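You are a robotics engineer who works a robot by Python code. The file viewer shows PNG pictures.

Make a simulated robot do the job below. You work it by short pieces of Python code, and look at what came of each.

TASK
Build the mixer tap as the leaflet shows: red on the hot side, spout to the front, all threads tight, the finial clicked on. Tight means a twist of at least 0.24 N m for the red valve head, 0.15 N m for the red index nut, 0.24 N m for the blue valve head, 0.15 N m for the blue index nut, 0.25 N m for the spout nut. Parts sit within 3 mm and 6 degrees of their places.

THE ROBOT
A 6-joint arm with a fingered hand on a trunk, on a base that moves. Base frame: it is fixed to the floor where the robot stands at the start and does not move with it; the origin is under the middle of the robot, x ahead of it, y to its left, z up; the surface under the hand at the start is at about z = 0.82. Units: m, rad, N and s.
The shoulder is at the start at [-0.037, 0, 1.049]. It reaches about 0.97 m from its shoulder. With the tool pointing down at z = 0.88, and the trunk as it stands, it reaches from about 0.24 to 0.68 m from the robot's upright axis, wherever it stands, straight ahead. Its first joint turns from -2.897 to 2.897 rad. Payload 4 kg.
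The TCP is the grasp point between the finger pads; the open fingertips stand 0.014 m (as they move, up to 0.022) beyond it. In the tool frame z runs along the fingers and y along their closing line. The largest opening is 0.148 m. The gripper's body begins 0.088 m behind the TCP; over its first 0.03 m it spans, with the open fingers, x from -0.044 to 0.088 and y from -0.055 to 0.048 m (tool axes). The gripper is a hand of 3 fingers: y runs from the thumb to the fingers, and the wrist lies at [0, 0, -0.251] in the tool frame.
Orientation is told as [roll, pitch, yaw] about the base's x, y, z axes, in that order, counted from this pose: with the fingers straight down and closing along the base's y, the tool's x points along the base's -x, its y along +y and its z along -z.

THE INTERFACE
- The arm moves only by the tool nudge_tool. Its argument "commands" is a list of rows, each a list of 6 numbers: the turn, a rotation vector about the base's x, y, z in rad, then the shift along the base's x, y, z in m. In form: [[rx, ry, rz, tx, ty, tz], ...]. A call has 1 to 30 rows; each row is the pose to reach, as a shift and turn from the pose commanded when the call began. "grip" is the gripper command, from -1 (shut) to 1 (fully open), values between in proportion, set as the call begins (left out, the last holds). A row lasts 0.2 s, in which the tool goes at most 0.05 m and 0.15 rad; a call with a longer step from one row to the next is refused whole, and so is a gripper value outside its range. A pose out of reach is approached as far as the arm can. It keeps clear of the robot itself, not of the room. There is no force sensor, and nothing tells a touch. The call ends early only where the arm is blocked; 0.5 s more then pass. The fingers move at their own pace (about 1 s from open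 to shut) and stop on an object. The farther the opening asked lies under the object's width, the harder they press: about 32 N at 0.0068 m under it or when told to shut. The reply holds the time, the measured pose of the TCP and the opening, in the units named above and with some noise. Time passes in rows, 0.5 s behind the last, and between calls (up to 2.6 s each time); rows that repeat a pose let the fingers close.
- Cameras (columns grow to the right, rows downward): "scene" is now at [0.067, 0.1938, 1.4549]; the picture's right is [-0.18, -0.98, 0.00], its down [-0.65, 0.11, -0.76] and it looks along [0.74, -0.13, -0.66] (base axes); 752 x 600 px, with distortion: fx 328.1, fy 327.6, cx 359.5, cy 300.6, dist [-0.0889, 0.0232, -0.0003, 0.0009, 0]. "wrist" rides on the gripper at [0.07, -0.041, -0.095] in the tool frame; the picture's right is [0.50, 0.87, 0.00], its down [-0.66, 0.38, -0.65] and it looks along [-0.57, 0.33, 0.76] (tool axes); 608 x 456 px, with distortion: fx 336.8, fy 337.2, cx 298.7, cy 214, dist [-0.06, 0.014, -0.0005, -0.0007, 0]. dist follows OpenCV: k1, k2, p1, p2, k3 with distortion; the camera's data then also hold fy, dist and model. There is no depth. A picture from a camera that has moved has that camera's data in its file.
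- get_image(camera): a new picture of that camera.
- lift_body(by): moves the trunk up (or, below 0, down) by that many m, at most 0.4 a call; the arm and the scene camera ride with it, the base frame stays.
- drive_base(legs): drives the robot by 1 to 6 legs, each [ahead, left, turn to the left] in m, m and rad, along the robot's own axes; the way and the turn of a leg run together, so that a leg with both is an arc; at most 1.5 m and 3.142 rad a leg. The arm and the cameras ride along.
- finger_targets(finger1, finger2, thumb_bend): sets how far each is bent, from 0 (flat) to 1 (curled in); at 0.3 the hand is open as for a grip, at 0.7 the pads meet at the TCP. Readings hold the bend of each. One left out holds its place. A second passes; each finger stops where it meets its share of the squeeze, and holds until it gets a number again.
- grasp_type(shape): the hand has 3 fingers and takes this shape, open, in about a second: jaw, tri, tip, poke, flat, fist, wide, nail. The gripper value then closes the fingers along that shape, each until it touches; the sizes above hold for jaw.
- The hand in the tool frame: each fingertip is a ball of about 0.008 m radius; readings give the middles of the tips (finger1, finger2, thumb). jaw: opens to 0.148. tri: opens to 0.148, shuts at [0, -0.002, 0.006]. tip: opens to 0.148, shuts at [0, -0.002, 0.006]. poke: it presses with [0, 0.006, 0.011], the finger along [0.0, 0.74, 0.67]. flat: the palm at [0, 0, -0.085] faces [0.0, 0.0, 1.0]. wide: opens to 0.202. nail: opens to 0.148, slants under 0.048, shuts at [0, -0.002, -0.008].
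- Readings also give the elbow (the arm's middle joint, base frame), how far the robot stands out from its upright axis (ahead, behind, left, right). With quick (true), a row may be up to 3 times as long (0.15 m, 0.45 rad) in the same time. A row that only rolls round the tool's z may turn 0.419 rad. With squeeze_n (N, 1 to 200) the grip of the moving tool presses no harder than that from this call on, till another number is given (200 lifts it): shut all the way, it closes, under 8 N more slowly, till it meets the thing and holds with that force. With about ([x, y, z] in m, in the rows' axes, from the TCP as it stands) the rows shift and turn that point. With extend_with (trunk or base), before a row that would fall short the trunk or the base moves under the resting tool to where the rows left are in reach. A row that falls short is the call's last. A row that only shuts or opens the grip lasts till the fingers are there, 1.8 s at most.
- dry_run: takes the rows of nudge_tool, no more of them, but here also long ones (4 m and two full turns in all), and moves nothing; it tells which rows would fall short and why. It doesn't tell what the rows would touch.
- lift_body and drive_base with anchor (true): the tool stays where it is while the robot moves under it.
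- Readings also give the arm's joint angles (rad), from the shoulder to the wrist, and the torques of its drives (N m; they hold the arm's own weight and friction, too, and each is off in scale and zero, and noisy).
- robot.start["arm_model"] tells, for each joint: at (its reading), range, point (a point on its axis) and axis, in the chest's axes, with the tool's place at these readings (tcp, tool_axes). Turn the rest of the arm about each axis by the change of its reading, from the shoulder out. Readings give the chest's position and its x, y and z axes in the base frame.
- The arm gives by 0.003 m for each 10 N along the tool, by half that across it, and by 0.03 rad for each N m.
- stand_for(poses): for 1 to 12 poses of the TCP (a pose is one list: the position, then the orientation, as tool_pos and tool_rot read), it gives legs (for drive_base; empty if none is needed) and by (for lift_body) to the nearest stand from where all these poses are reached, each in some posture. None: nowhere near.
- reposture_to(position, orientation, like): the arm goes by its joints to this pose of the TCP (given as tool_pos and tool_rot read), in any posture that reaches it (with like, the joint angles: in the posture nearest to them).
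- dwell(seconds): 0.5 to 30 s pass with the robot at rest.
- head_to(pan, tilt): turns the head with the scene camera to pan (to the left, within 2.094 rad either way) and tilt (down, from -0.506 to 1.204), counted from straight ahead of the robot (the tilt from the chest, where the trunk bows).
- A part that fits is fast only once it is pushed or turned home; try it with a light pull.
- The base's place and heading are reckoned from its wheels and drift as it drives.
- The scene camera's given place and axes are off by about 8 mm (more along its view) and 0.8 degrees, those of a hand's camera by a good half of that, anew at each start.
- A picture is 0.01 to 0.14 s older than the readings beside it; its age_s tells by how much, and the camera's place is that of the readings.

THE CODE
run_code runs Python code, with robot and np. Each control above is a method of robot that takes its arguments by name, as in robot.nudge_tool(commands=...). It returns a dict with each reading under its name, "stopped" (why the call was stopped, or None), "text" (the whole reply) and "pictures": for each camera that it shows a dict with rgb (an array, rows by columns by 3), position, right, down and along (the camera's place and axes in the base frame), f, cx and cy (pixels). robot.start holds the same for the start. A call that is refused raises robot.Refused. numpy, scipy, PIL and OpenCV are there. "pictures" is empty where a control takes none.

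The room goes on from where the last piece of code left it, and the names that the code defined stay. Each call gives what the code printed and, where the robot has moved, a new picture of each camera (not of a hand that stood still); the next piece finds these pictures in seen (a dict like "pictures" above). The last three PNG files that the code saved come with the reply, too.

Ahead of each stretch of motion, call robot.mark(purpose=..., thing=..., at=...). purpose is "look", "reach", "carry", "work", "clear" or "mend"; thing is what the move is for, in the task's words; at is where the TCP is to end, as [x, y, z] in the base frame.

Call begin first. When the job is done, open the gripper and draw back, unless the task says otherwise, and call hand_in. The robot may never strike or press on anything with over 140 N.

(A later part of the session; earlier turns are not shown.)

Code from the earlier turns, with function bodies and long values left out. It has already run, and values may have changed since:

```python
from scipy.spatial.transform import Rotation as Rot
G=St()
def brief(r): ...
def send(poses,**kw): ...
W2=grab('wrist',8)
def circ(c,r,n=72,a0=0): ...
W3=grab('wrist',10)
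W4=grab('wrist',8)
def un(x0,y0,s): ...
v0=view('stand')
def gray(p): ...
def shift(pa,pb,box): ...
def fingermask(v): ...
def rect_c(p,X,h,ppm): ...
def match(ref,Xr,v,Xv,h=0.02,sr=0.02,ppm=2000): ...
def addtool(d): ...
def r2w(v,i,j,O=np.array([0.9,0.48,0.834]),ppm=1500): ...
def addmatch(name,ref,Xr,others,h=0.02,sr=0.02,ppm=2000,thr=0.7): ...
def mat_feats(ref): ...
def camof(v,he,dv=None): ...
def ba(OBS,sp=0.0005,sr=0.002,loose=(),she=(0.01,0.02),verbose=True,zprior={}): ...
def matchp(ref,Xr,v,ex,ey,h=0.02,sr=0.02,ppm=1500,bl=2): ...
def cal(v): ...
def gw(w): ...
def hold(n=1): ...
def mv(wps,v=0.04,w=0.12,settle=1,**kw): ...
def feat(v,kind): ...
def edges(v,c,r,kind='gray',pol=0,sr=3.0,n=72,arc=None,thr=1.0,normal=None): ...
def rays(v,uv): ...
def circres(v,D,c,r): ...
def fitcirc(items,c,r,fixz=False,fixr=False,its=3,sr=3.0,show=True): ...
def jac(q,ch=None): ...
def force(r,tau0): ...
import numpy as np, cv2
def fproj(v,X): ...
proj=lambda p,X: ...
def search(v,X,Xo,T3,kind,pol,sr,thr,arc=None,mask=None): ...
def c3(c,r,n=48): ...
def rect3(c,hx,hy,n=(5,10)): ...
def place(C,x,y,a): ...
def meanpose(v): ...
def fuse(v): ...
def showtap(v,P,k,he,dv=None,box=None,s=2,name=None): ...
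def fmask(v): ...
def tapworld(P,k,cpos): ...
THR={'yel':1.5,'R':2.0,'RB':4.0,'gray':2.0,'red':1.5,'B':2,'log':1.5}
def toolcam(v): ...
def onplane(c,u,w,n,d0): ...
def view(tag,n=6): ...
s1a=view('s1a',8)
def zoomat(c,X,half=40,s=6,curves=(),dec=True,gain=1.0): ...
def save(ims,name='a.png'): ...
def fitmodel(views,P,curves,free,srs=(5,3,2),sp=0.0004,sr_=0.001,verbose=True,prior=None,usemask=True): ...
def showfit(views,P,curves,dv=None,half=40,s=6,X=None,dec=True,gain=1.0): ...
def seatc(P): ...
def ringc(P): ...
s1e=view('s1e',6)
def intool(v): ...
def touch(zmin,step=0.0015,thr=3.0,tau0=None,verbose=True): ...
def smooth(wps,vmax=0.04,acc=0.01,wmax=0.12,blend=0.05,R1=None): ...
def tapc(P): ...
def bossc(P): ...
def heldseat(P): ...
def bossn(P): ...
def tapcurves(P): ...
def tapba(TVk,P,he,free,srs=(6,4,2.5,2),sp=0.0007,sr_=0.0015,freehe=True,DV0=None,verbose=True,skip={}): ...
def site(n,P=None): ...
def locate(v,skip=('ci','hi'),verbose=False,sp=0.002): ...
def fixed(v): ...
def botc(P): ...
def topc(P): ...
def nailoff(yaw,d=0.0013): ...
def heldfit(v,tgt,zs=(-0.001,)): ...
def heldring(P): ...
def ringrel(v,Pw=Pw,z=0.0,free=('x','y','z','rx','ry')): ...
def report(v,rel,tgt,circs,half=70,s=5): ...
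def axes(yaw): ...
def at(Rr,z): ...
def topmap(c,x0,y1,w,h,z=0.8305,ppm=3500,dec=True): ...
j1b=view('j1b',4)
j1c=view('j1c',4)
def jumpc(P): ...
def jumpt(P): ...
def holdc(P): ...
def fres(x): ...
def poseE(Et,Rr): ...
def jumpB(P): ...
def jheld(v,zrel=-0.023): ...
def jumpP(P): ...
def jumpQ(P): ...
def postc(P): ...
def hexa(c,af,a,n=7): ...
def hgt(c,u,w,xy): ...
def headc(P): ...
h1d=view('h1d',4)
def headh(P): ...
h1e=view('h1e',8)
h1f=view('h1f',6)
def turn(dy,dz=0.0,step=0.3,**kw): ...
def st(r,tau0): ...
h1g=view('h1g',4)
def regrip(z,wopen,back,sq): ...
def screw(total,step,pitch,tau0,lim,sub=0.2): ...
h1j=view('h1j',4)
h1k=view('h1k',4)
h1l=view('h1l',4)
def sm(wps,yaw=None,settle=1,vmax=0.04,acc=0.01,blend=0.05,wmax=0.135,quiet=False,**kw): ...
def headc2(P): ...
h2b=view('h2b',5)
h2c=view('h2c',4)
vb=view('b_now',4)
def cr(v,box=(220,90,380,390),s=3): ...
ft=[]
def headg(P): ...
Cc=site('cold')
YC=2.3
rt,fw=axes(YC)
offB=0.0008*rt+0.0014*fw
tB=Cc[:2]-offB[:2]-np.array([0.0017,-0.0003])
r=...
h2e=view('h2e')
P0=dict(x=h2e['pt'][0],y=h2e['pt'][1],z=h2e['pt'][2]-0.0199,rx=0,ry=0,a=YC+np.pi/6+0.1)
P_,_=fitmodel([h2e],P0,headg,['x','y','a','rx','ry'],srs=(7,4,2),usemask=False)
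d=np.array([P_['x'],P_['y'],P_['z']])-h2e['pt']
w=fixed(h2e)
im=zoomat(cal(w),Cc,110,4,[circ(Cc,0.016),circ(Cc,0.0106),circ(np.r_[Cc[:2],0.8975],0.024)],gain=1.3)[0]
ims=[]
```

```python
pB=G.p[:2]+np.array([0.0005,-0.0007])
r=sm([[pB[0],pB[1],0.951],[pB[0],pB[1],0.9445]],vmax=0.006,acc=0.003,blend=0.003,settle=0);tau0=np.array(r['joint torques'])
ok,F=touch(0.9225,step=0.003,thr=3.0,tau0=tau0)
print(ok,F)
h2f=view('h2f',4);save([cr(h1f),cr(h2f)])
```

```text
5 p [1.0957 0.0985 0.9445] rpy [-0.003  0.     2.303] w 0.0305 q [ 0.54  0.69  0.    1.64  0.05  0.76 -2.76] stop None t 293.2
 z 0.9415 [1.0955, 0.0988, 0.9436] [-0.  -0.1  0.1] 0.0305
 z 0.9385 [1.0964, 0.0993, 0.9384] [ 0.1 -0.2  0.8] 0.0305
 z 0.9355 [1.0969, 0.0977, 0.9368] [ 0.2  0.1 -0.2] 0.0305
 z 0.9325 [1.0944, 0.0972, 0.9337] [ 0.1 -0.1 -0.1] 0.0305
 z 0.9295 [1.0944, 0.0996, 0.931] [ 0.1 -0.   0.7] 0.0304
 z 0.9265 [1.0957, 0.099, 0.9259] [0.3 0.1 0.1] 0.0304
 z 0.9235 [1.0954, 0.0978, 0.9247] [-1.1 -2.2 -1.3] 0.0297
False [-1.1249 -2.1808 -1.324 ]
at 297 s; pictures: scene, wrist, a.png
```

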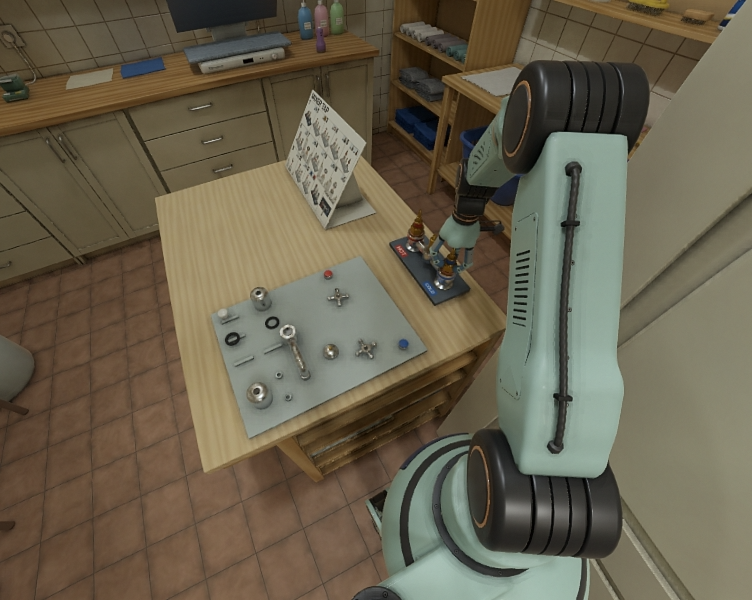

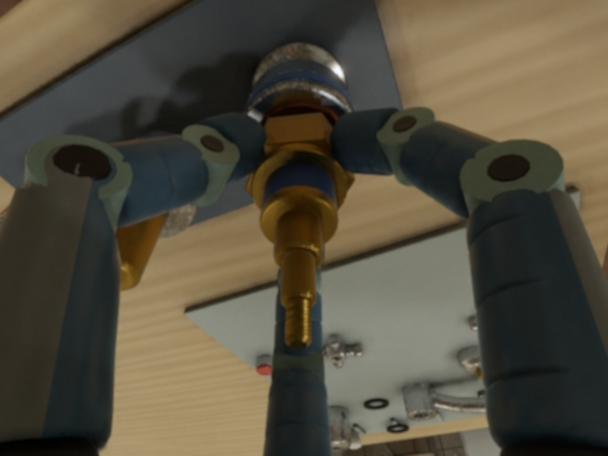

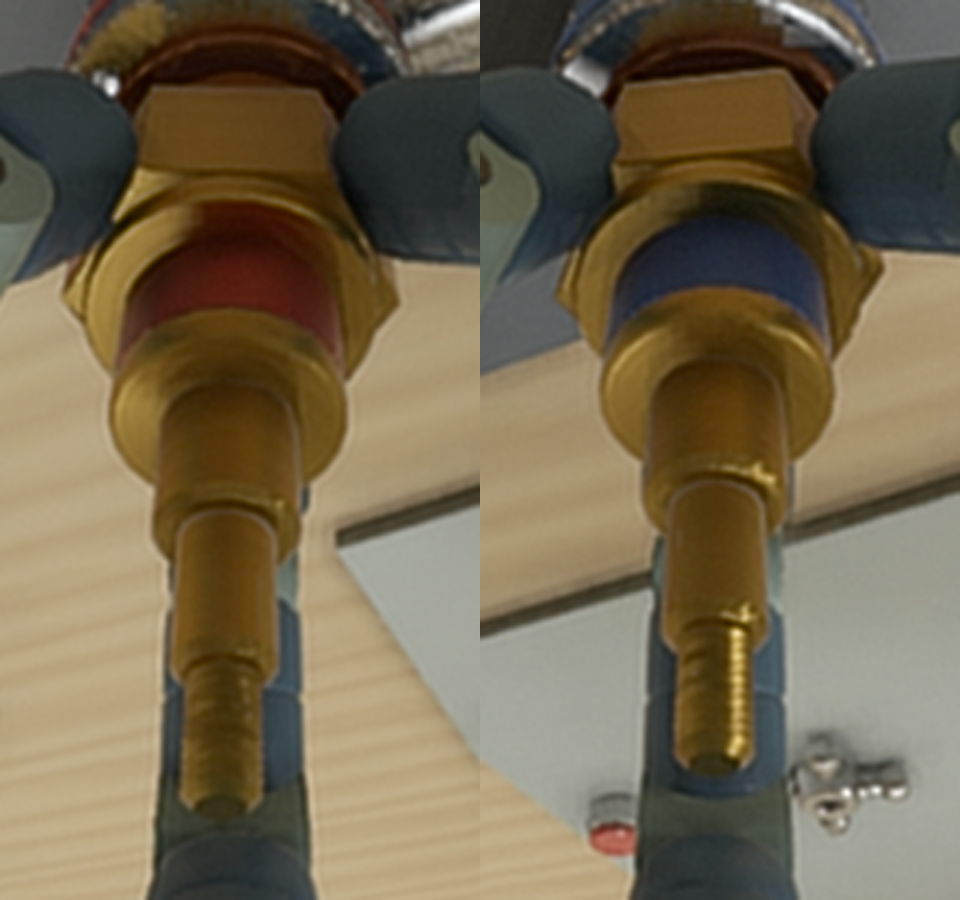

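```python
robot.mark(purpose='work',thing='blue valve head',at=[float(G.p[0]),float(G.p[1]),0.921])
r=send([(G.p+[0.0002,0.0006,-0.0012],G.R)]);st(r,tau0)
hit=screw(5.45,1.1,0.0018,tau0,0.3,sub=0.28);print(hit)
h2g=view('h2g',4);save([cr(h1g),cr(h2g)])
```

```text
yaw 2.30 err 0.005 zc 0.9223 p [1.0953 0.0979 0.9246] F [-2.4 -0.1 -3.5] t7 0.05 w 0.0296 q7 -2.77
yaw 1.20 err -0.004 zc 0.9220 p [1.0949 0.0976 0.9244] F [ 1.6  2.9 -3.3] t7 0.03 w 0.0302 q7 -1.66
yaw 0.10 err 0.003 zc 0.9217 p [1.0937 0.0984 0.923 ] F [ 4.3  1.6 -5.1] t7 0.06 w 0.0299 q7 -0.56
yaw -1.00 err 0.001 zc 0.9214 p [1.0922 0.0994 0.9237] F [ 5.5 -1.6 -5.7] t7 0.07 w 0.0297 q7 0.54
yaw -2.10 err 0.000 zc 0.9210 p [1.0944 0.1005 0.9221] F [ 1.  -3.7 -5.1] t7 0.04 w 0.0296 q7 1.64
yaw -3.15 err 0.003 zc 0.9207 p [1.0955 0.0983 0.9234] F [-0.9 -2.2 -3.9] t7 0.05 w 0.0293 q7 2.69
False
at 304 s; pictures: scene, wrist, a.png
```

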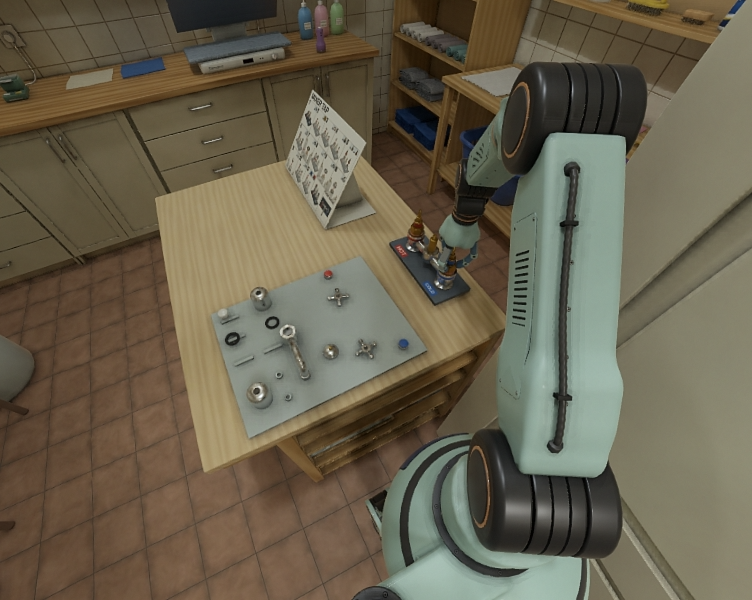

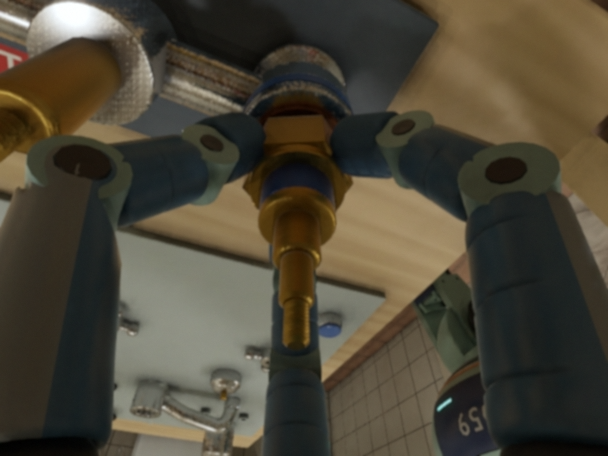

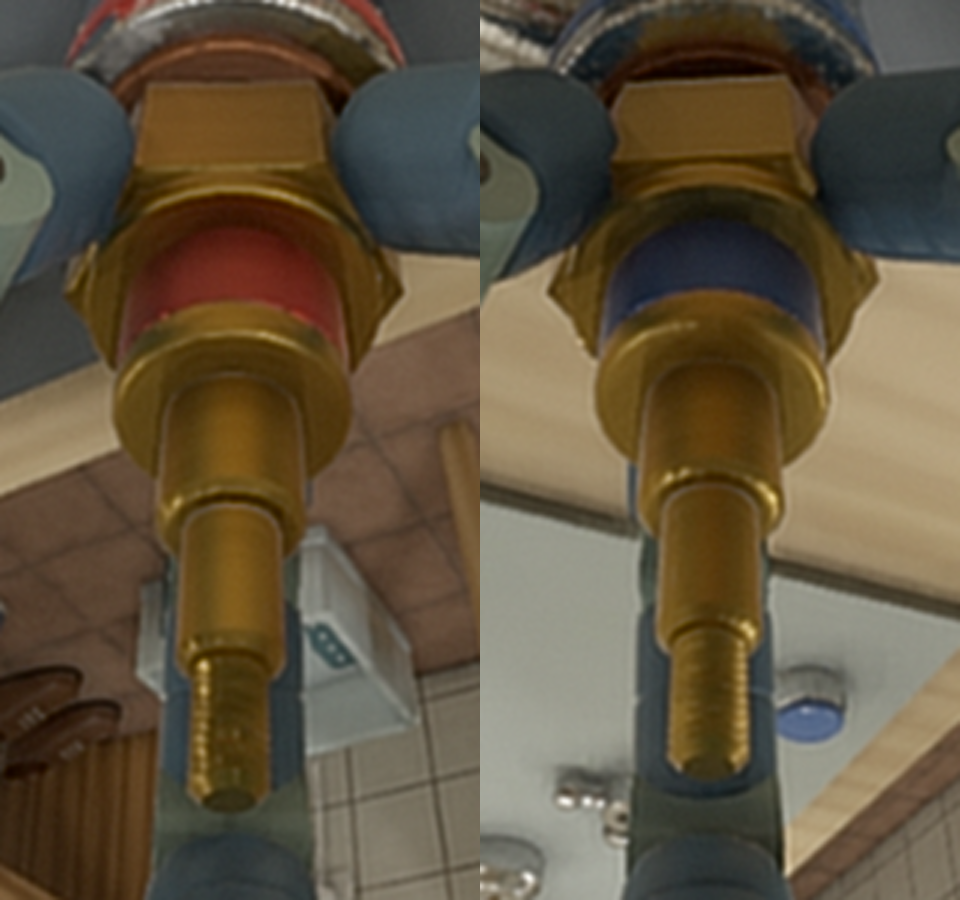

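```python
G.p=G.p.copy();pass
r=send([(np.r_[G.p[:2]+[-0.0005,0.0002],0.9185],G.R)]*2,grip=gw(0.045));print('open w',r['width'])
r=turn(5*np.pi/3+0.08,0,step=0.41);tau0=np.array(r['joint torques'])
r=send(hold(2),grip=-1,squeeze_n=25);print('shut',brief(r),r['fingertips'])
hit=screw(5*np.pi/3,1.05,0.0018,tau0,0.3,sub=0.27);print(hit)
h2h=view('h2h',4);save([cr(h1j),cr(h2h)])
```

```text
open w 0.0474
shut p [1.0948 0.0981 0.9177] rpy [0.004 0.001 2.163] w 0.0295 q [ 0.54  0.74  0.    1.63  0.05  0.72 -2.62] stop None t 309.7 [[0.0182, 0.0109, 0.0063], [-0.0198, 0.0119, 0.0047], [-0.0002, -0.0212, 0.0052]]
yaw 1.12 err -0.003 zc 0.9182 p [1.0944 0.0978 0.9173] F [0.5 3.2 3. ] t7 -0.01 w 0.0294 q7 -1.57
yaw 0.07 err 0.000 zc 0.9179 p [1.0939 0.0998 0.9179] F [0.7 3.  2.9] t7 0.03 w 0.0294 q7 -0.53
yaw -0.98 err 0.003 zc 0.9176 p [1.0928 0.0996 0.9181] F [2.9 2.  3.3] t7 -0.05 w 0.0296 q7 0.52
yaw -2.03 err -0.002 zc 0.9173 p [1.0943 0.1004 0.9171] F [ 2.4 -0.8  3.4] t7 -0.09 w 0.0296 q7 1.58
yaw -3.07 err -0.004 zc 0.9170 p [1.0948 0.0999 0.9171] F [-0.2  1.   3.4] t7 -0.02 w 0.0297 q7 2.61
False
at 316 s; pictures: scene, wrist, a.png
```

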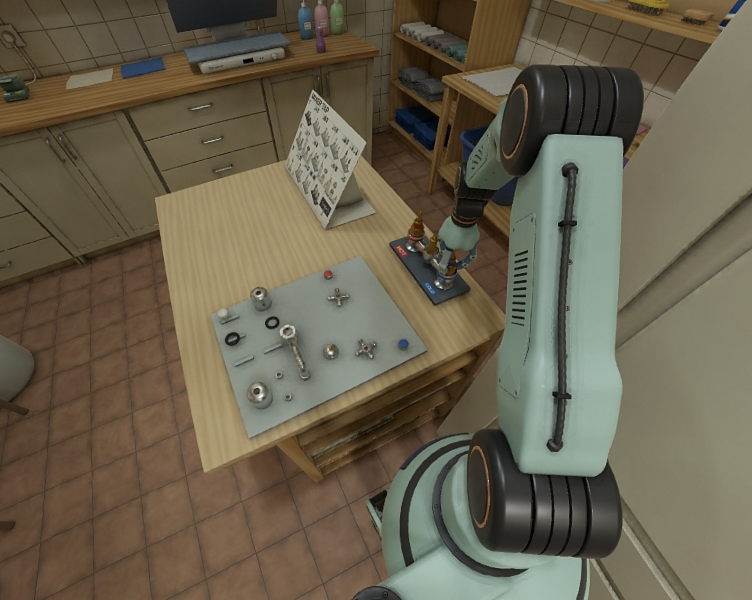

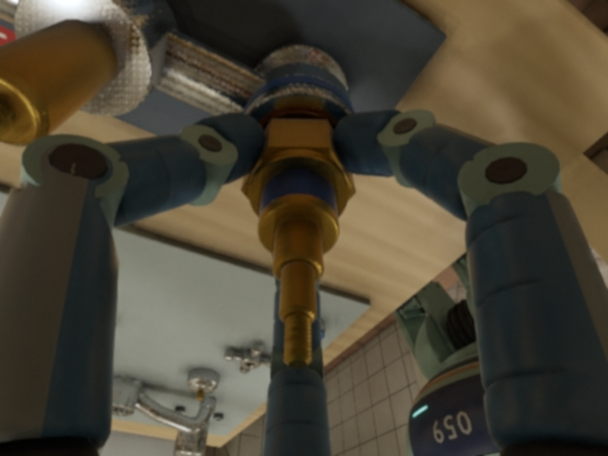

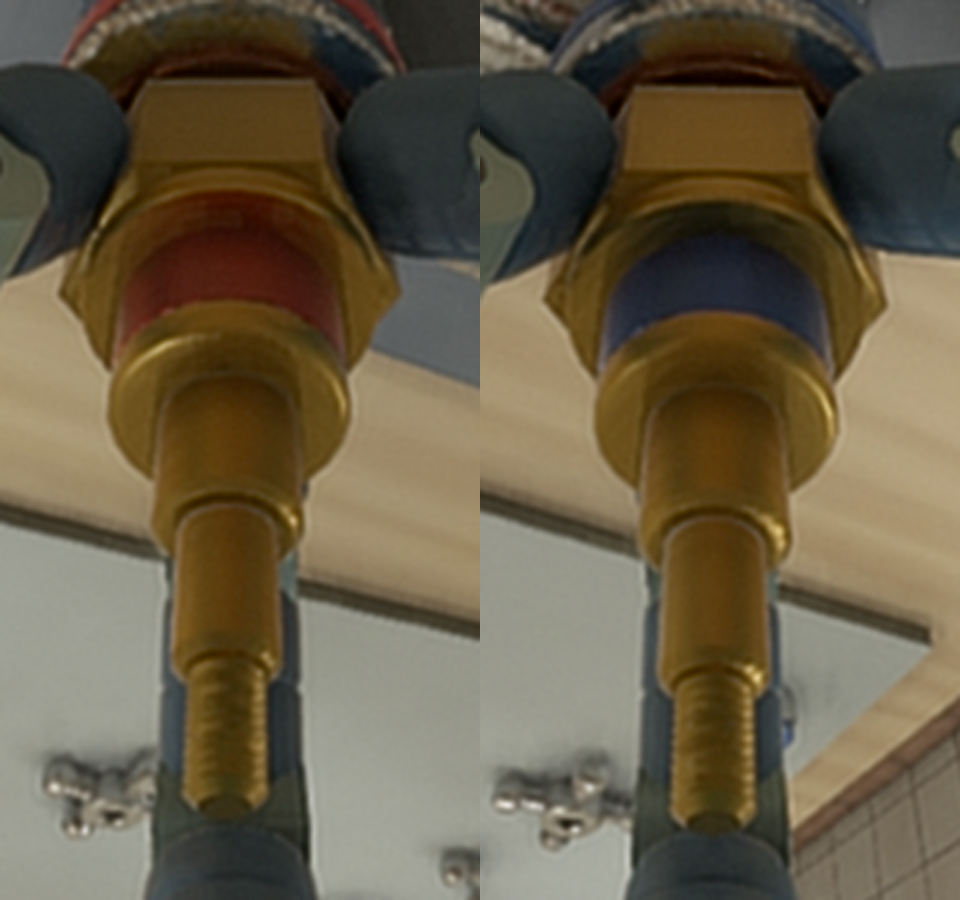

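```python
G.p=G.p+np.array([-0.0003,-0.0003,0])
tau0=regrip(0.917,0.045,5*np.pi/3,32)
hit=screw(5*np.pi/3,0.75,0.0018,tau0,0.2,sub=0.25);print(hit)
h2i=view('h2i',4);save([cr(h1k),cr(h2i)])
```

```text
open w 0.0459
shut p [1.095  0.0988 0.917 ] rpy [ 0.003 -0.002  2.166] w 0.0305 q [ 0.54  0.74  0.    1.63  0.06  0.71 -2.63] stop None t 322.0 [[0.0197, 0.0104, 0.0058], [-0.0203, 0.0107, 0.0046], [-0.0008, -0.0214, 0.0051]]
yaw 1.42 err 0.002 zc 0.9168 p [1.0948 0.0977 0.9168] F [0.6 1.2 3.2] t7 0.04 w 0.0297 q7 -1.88
yaw 0.67 err -0.003 zc 0.9166 p [1.0929 0.0975 0.9151] F [1.4 2.6 5.9] t7 0.10 w 0.0299 q7 -1.13
yaw -0.08 err -0.002 zc 0.9164 p [1.0924 0.0976 0.9149] F [3.9 1.9 5.4] t7 0.14 w 0.0296 q7 -0.38
yaw -0.83 err -0.004 zc 0.9161 p [1.0935 0.0984 0.9159] F [6.  0.9 2.8] t7 0.09 w 0.0296 q7 0.38
yaw -1.58 err -0.002 zc 0.9159 p [1.093  0.0997 0.9151] F [5.9 0.7 3. ] t7 0.12 w 0.0296 q7 1.12
yaw -2.33 err -0.002 zc 0.9157 p [1.0935 0.0999 0.915 ] F [ 2.4 -1.1  3.6] t7 0.09 w 0.0296 q7 1.87
yaw -3.07 err 0.001 zc 0.9155 p [1.0949 0.0993 0.9163] F [ 3.6 -0.4  5.3] t7 0.06 w 0.0298 q7 2.61
False
at 330 s; pictures: scene, wrist, a.png
```

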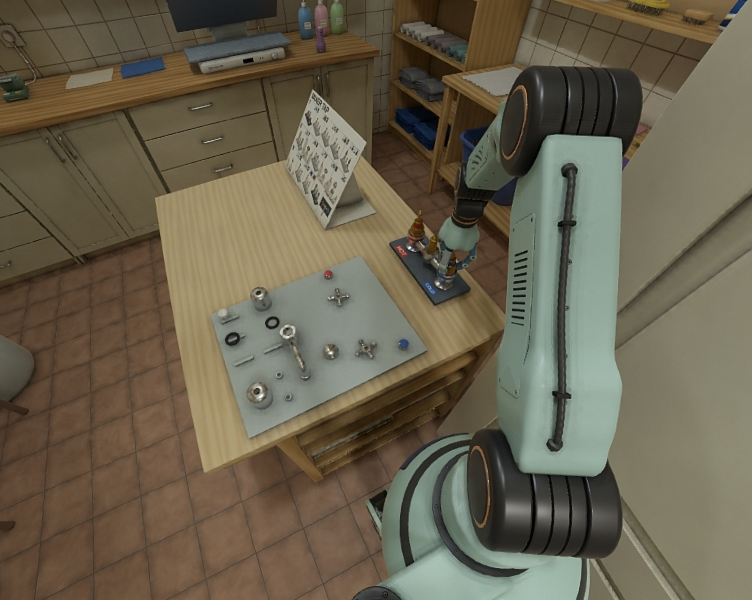

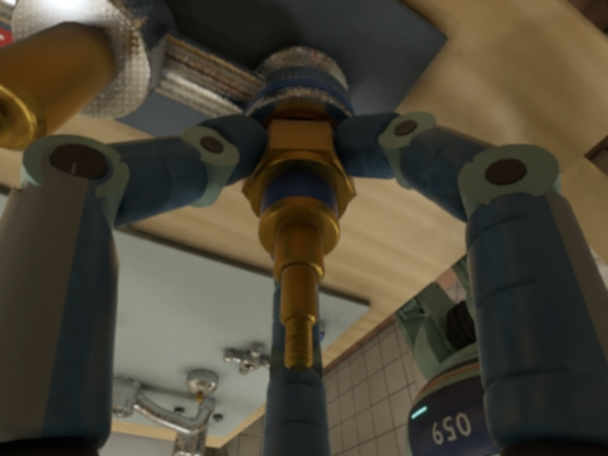

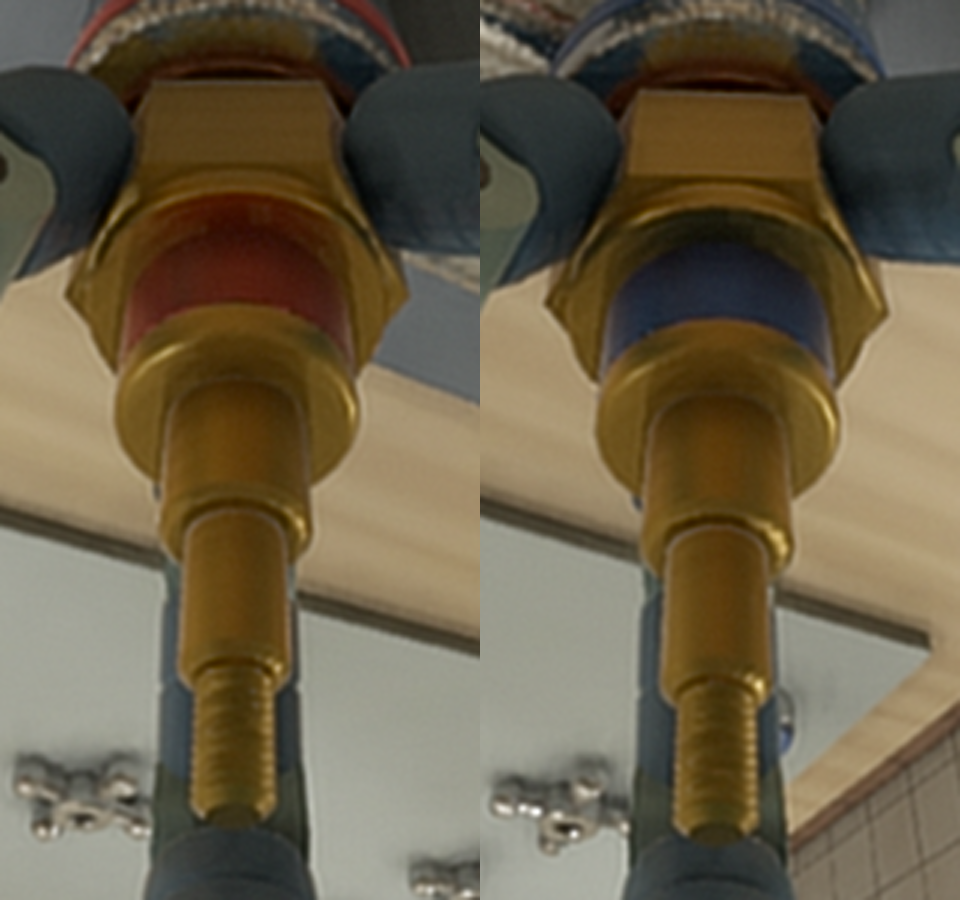

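```python
G.p=G.p+np.array([-0.0006,-0.0001,0])
tau0=regrip(0.9165,0.045,5*np.pi/3,35);print(tau0[6]);tau0[6]=-0.04
hit=screw(5*np.pi/3,0.35,0.0018,tau0,0.33,sub=0.2);print(hit)
h2j=view('h2j',4);save([cr(h1l),cr(h2j)])
```

```text
open w 0.046
shut p [1.0943 0.0978 0.9157] rpy [ 0.003 -0.002  2.164] w 0.0311 q [ 0.54  0.74  0.    1.64  0.06  0.71 -2.63] stop None t 336.2 [[0.019, 0.0103, 0.0047], [-0.0189, 0.0107, 0.0057], [-0.0006, -0.0208, 0.0048]]
-0.02
yaw 1.82 err 0.001 zc 0.9164 p [1.0941 0.0979 0.9156] F [0.2 1.4 6. ] t7 -0.01 w 0.0310 q7 -2.27
yaw 1.47 err 0.001 zc 0.9163 p [1.0941 0.0978 0.9156] F [0.3 1.4 6.3] t7 0.03 w 0.0310 q7 -1.93
yaw 1.12 err 0.002 zc 0.9162 p [1.0939 0.0976 0.9154] F [0.  1.5 3.3] t7 0.07 w 0.0310 q7 -1.58
yaw 0.77 err -0.003 zc 0.9161 p [1.0938 0.0976 0.9153] F [1.3 3.  2.8] t7 0.10 w 0.0310 q7 -1.23
yaw 0.42 err -0.006 zc 0.9160 p [1.0943 0.0983 0.9154] F [3.3 1.9 4.1] t7 0.06 w 0.0310 q7 -0.87
yaw 0.07 err 0.001 zc 0.9159 p [1.0941 0.0985 0.9154] F [3.2 1.8 5.5] t7 0.05 w 0.0310 q7 -0.53
yaw -0.28 err -0.002 zc 0.9158 p [1.094  0.0988 0.9154] F [3.6 1.7 5.5] t7 -0.03 w 0.0310 q7 -0.18
yaw -0.63 err 0.002 zc 0.9157 p [1.0933 0.0999 0.9148] F [3.6 1.4 5.8] t7 0.00 w 0.0311 q7 0.17
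yaw -0.98 err 0.004 zc 0.9156 p [1.0937 0.0997 0.9147] F [ 3.9 -0.3  5.5] t7 0.13 w 0.0311 q7 0.52
yaw -1.33 err 0.012 zc 0.9155 p [1.0933 0.098  0.9152] F [0.3 4.7 5. ] t7 0.32 w 0.0310 q7 0.86
yaw -1.68 err 0.018 zc 0.9154 p [1.0931 0.0975 0.9151] F [0.4 7.2 5. ] t7 0.67 w 0.0306 q7 1.20
True
at 345 s; pictures: scene, wrist, a.png
```

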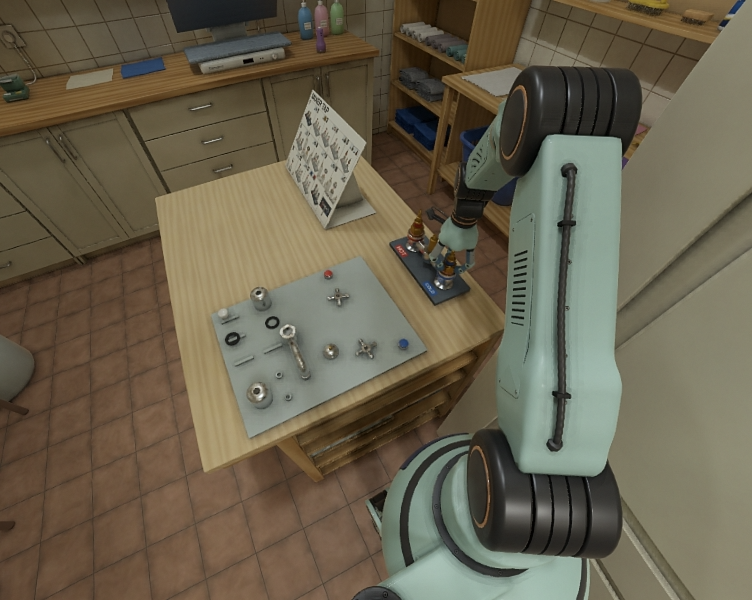

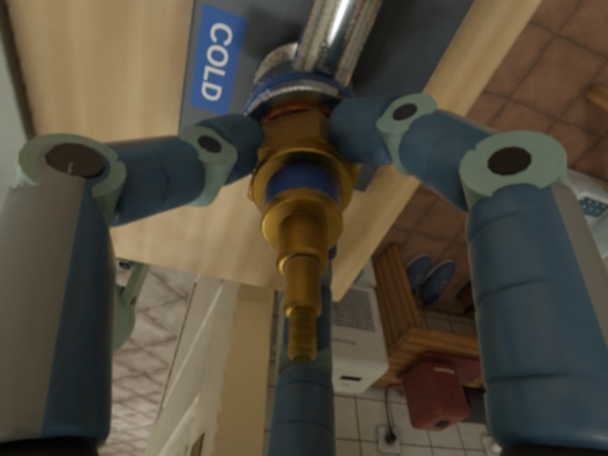

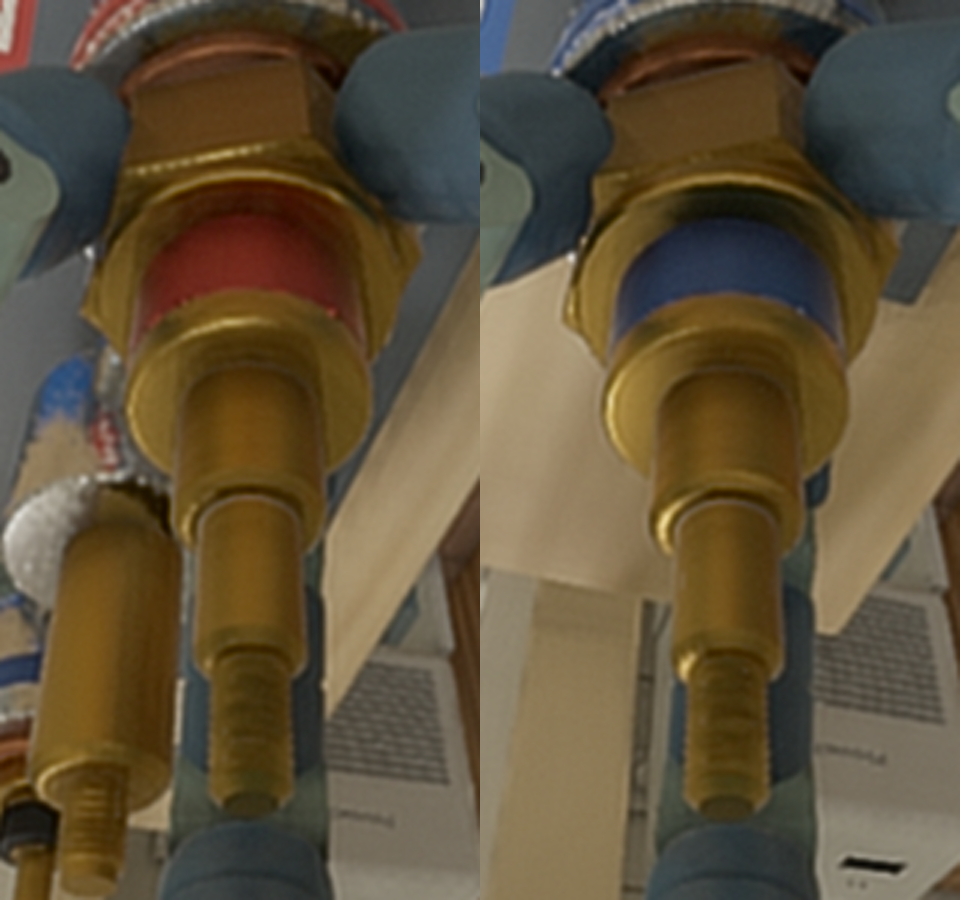

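```python
S1=np.array([0.595,0.200,0.8305]);S2=np.array([0.553,-0.065,0.8305])
def seen_in(X,names=None,margin=25):
    out=[]
    for k,v in list(globals().items()):
        if isinstance(v,dict) and 'pt' in v and 'Rt' in v and 'tag' in v and k not in('v','w','c'):
            try: c=cal(v)
            except Exception as e: continue
            d=np.array(X)-c['position'];z=d@c['along']
            if z<0.03 or np.hypot(d@c['right'],d@c['down'])/z>1.2: continue
            u=proj(c,X)[0]
            if margin<u[0]<608-margin and margin<u[1]<456-margin and fmask(v)[int(u[1]),int(u[0])]>0: out.append((round(float(z),3),k,np.round(u)))
    return sorted(out,key=lambda t:t[0])
for S in(S1,S2): print([(a,b) for a,b,c_ in seen_in(S+[0,0,0.024])][:14])
```

```text
[(0.149, 's1e'), (0.158, 's1a'), (0.158, 'ca'), (0.22, 'h2c'), (0.233, 'h2b'), (0.234, 'h2d'), (0.234, 'vb'), (0.238, 'j1b'), (0.238, 'j1c'), (0.241, 'j1f'), (0.245, 'j1h'), (0.246, 'j1g'), (0.247, 'j1e'), (0.249, 'j1d')]
[(0.331, 'W4'), (0.403, 'W3'), (0.413, 'W2')]
at 345 s; pictures: none, as the robot has not moved
```

```python
ims=[zoomat(cal(v),S1+[0,0,0.024],h,int(420/h/2*1.0+0.5),[],gain=1.2)[0] for v,h in[(s1a,90),(h2c,60),(j1b,60)]]
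save(ims,'a.png')
ims=[zoomat(cal(v),S+[0,0,0.024],45,6,[],gain=1.2)[0] for v,S in[(W4,S2),(W3,S2),(v0,S1)]]
save(ims,'b.png')
```

```text
at 345 s; pictures: a.png, b.png
```

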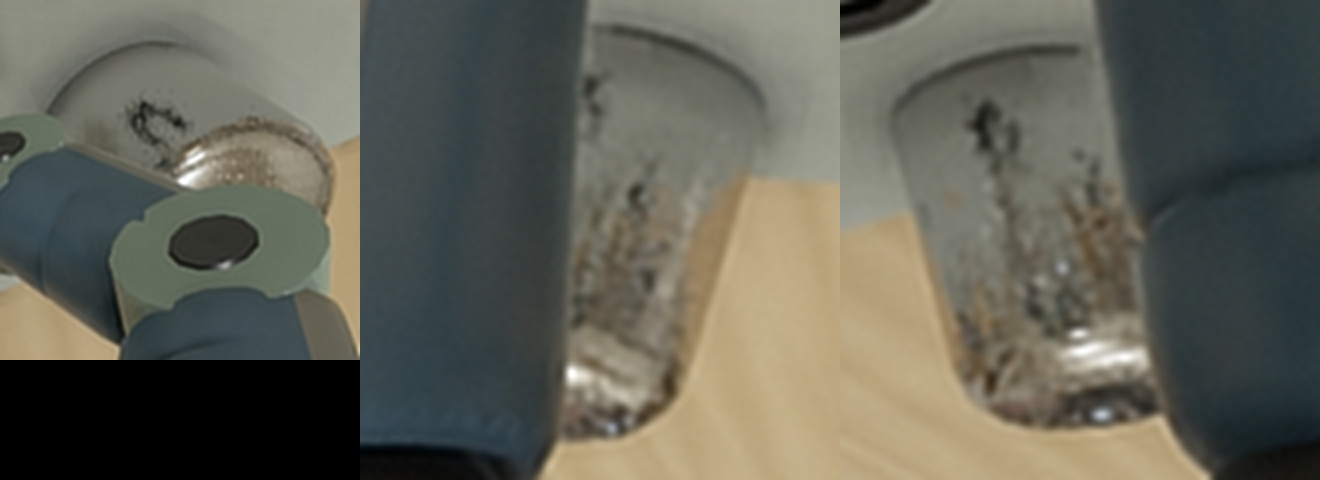

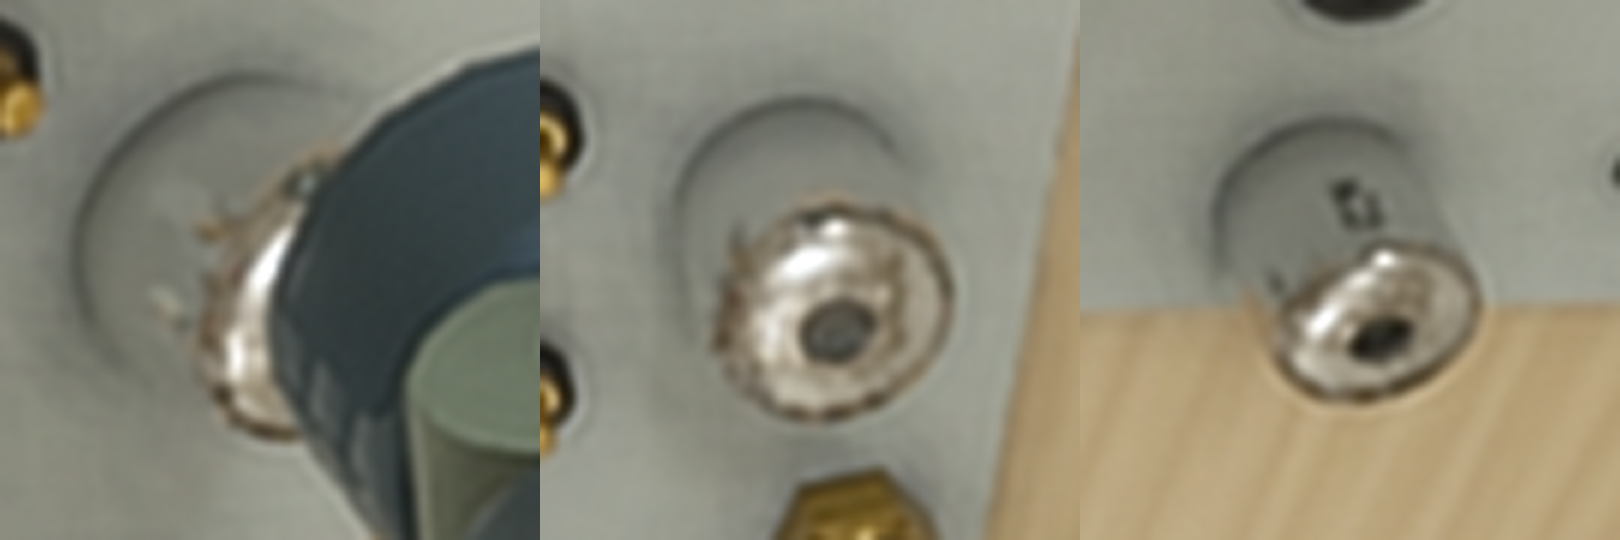

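```python
def shc(P):
    x,y,z=P['x'],P['y'],P['z']
    return {'foot':(c3([x,y,z],P['r0'],72),'gray',-1,[(200,340)]),'hole':(c3([x,y,z+P['H']],P['rh'],24),'gray',1,None)}
PS=dict(z=0.8305,r0=0.0245,H=0.048,rh=0.0075)
def shshow(v,P,half=45,s=6):
    x,y,z=P['x'],P['y'],P['z']
    return zoomat(cal(v),[x,y,z+0.024],half,s,[circ([x,y,z],P['r0']),circ([x,y,z+P['H']],P['rh']),circ([x,y,z+P.get('h1',0.042)],P.get('r1',0.0225))],gain=1.2)[0]
P1=dict(PS,x=S1[0],y=S1[1]);P2=dict(PS,x=S2[0],y=S2[1])
print([(a,b) for a,b,c_ in seen_in(S1+[0,0,0.048])])
save([shshow(W3,P2),shshow(W2,P2),shshow(v0,P1)],'a.png')
save([shshow(W3,P1),shshow(j1b,P1,67,4),shshow(s1a,P1,90,3)],'b.png')
```

```text
[(0.215, 'h2b'), (0.216, 'h2d'), (0.216, 'vb'), (0.22, 'j1c'), (0.225, 'j1f'), (0.227, 'j1h'), (0.228, 'j1g'), (0.231, 'j1d'), (0.231, 'j1e'), (0.241, 'j1i'), (0.252, 'j1a'), (0.327, 'h1a'), (0.425, 'W2'), (0.444, 'v0'), (0.444, 'c0'), (0.446, 'W0'), (0.45, 'W5'), (0.462, 'h1e'), (0.481, 'W4'), (0.507, 'h2e'), (0.555, 'W3')]
at 345 s; pictures: a.png, b.png
```

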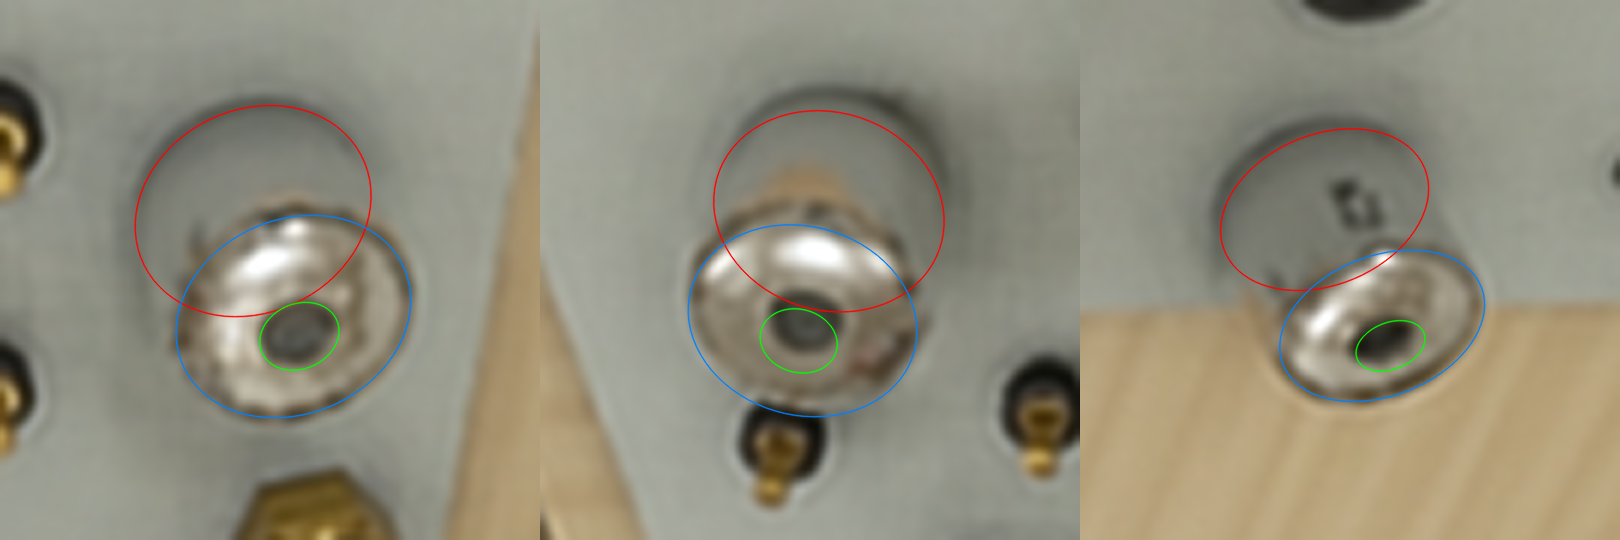

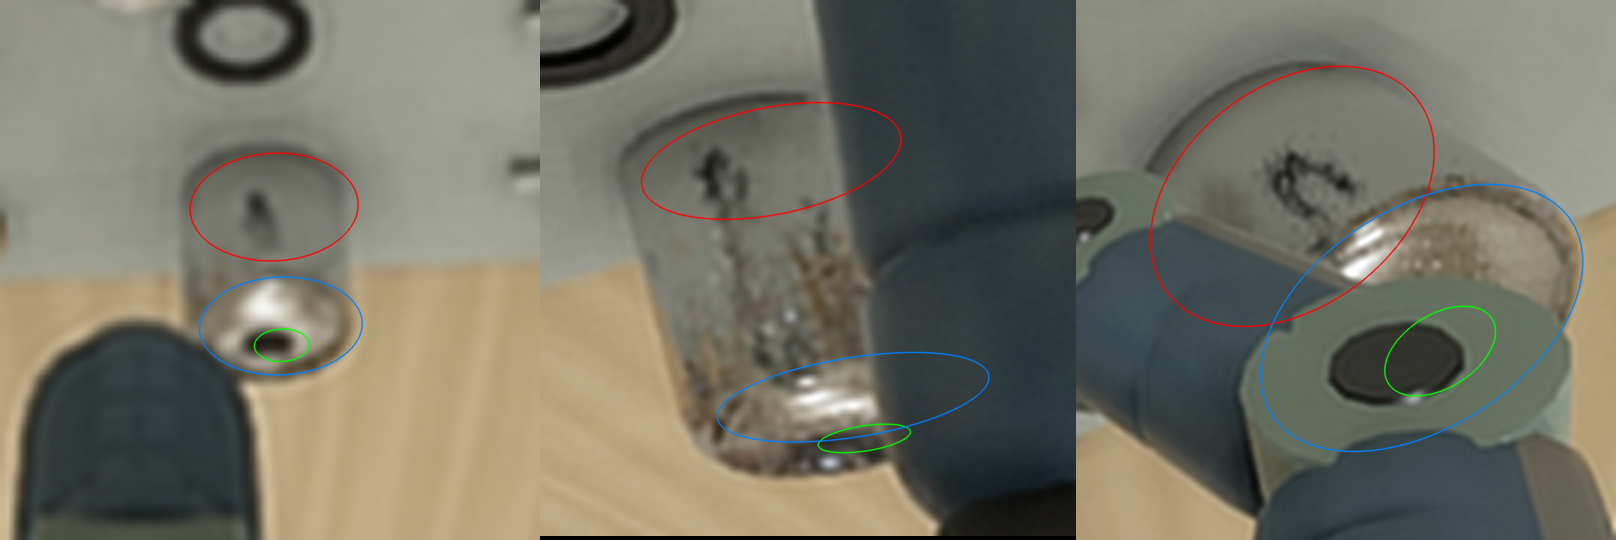

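```python
def shf(P):
    x,y,z=P['x'],P['y'],P['z']
    return {'foot':(c3([x,y,z],P['r0'],96),'gray',1,[(200,340)])}
vs=[j1b,j1c,h2b,h2c,s1a,s1e]
P1,dv=fitmodel(vs,dict(PS,x=0.598,y=0.199,r0=0.0255),shf,['x','y','r0'],srs=(6,4,2))
P1.update(H=0.051,h1=0.044,r1=0.0225)
save([shshow(h2b,P1,67,4),shshow(j1b,P1,67,4),shshow(s1a,P1,90,3)],'b.png')
P2,dv=fitmodel([W3,W4],dict(P1,x=S2[0],y=S2[1]),shf,['x','y'],srs=(4,2))
save([shshow(W3,P2),shshow(W4,P2),shshow(W3,P1)],'a.png')
```

```text
j1b [-0.1  0.6  1.1  1.5  0.   0.1] {'foot': (29, 0.07)}
   j1c [ 0.1  0.3  0.6  0.8  0.  -0.1] {'foot': (26, 0.05)}
   h2b [ 0.5  0.2  0.7  0.7 -0.4 -0.5] {'foot': (40, 0.09)}
   h2c [ 0.2  0.2  0.4  0.5 -0.2 -0.2] {'foot': (24, 0.07)}
   s1a [-0.4 -0.8 -0.2 -0.4  0.   0.5] {'foot': (24, 0.05)}
   s1e [-0.3 -0.5 -0.1 -0.2  0.   0.4] {'foot': (28, 0.08)}
x=598.86(0.20) y=195.89(0.36) r0=24.03(0.20)
   W3 [ 0.1  0.  -0.1  0.  -0.2 -0.1] {'foot': (37, 0.15)}
   W4 [-0.1 -0.   0.  -0.   0.2  0. ] {'foot': (30, 0.12)}
x=554.76(0.43) y=-67.90(0.41)
at 345 s; pictures: b.png, a.png
```

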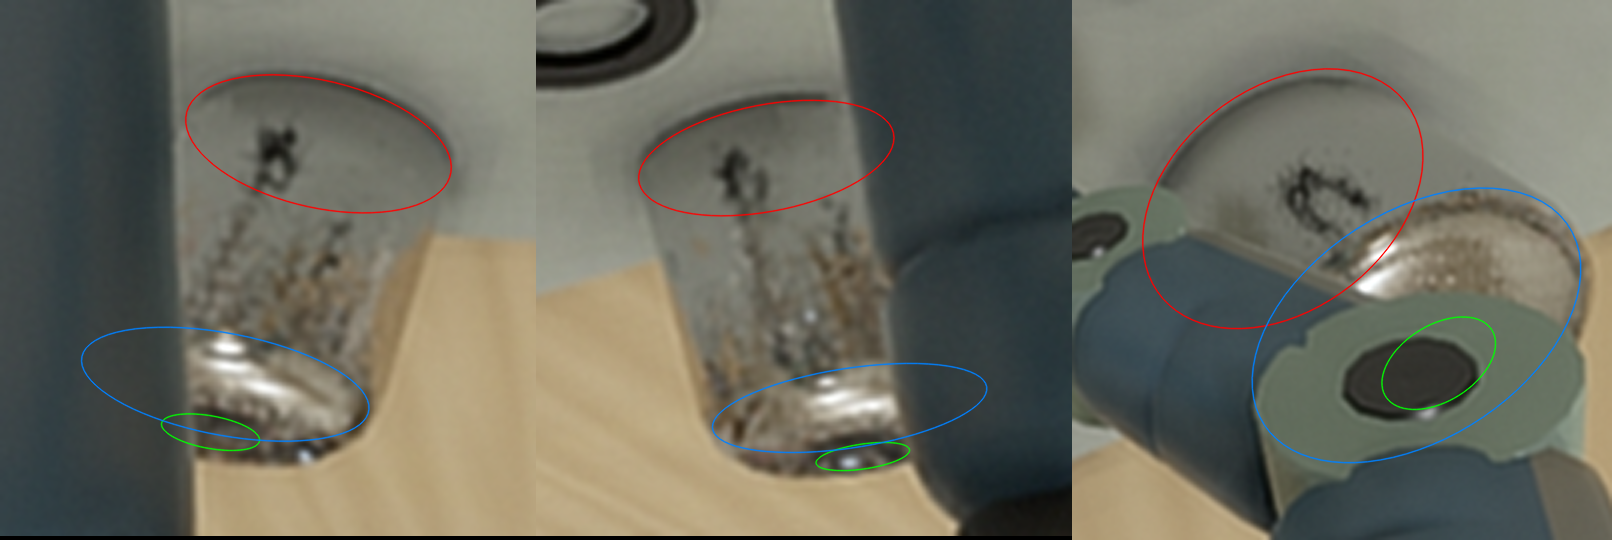

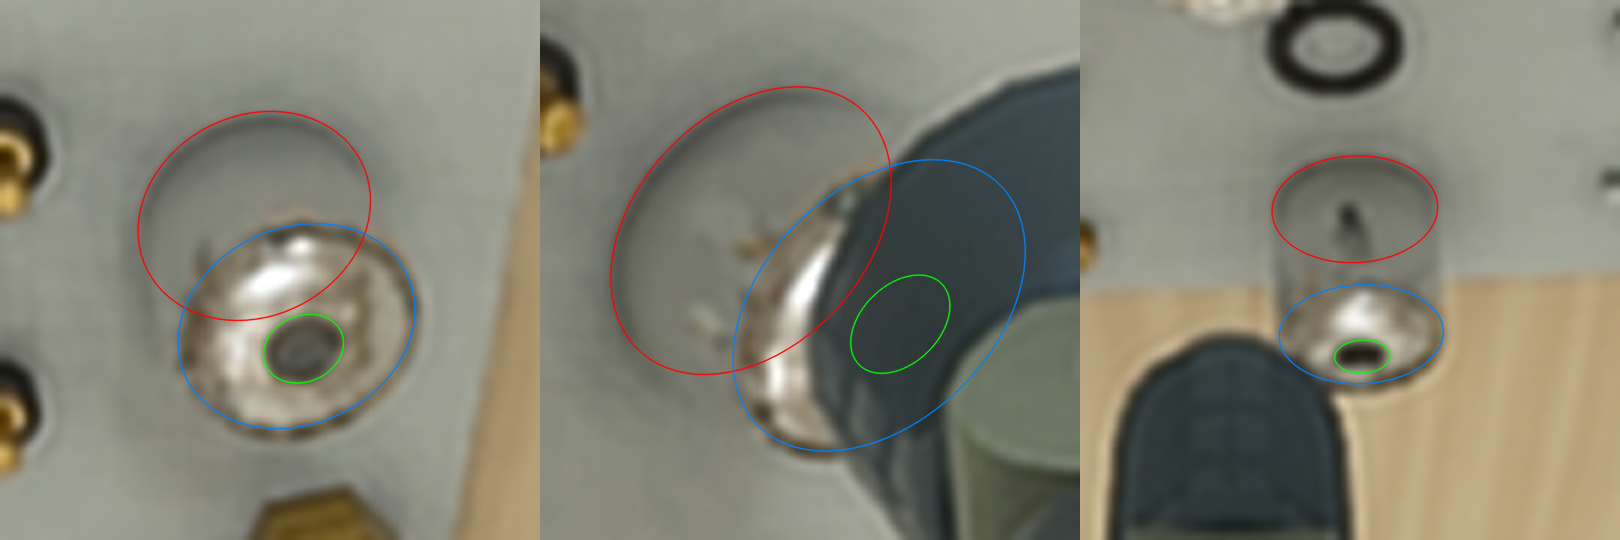

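```python
CC=G.p[:2].copy();print('cold centre, commanded',CC)
S1=np.array([0.599,0.1965,0.8305]);S2=np.array([0.5545,-0.067,0.8305])
robot.mark(purpose='clear',thing='blue valve head',at=[float(CC[0]),float(CC[1]),1.0])
r=turn(0.06,0,grip=gw(0.055));r=send(hold(1));print(r['width'])
robot.mark(purpose='reach',thing='shroud for the cold side',at=[0.5545,-0.067,0.8625])
r=sm([[CC[0],CC[1],1.012],[CC[0]-0.10,CC[1]-0.03,1.012],[S2[0]+0.03,S2[1]+0.01,0.96],[S2[0]-0.001,S2[1],0.915]],yaw=-0.41,vmax=0.04,acc=0.01,blend=0.02,grip=gw(0.066))
k2a=view('k2a')
P2,_=fitmodel([k2a],dict(P2,r0=0.0238),shf,['x','y'],srs=(7,4,2));print(k2a['pt'],G.p)
save([shshow(k2a,P2,100,4)])
```

```text
cold centre, commanded [1.0926 0.0993]
0.0572
22 p [ 0.5541 -0.068   0.9147] rpy [ 0.     0.003 -0.411] w 0.0673 q [-0.64  0.59  0.    1.98 -0.08  0.52  1.24] stop None t 351.4
   k2a  {'foot': (22, 0.24)}
x=553.74(0.12) y=-67.95(0.17)
[ 0.5545 -0.0679  0.9148] [ 0.5535 -0.067   0.915 ]
at 351 s; pictures: scene, wrist, a.png
```

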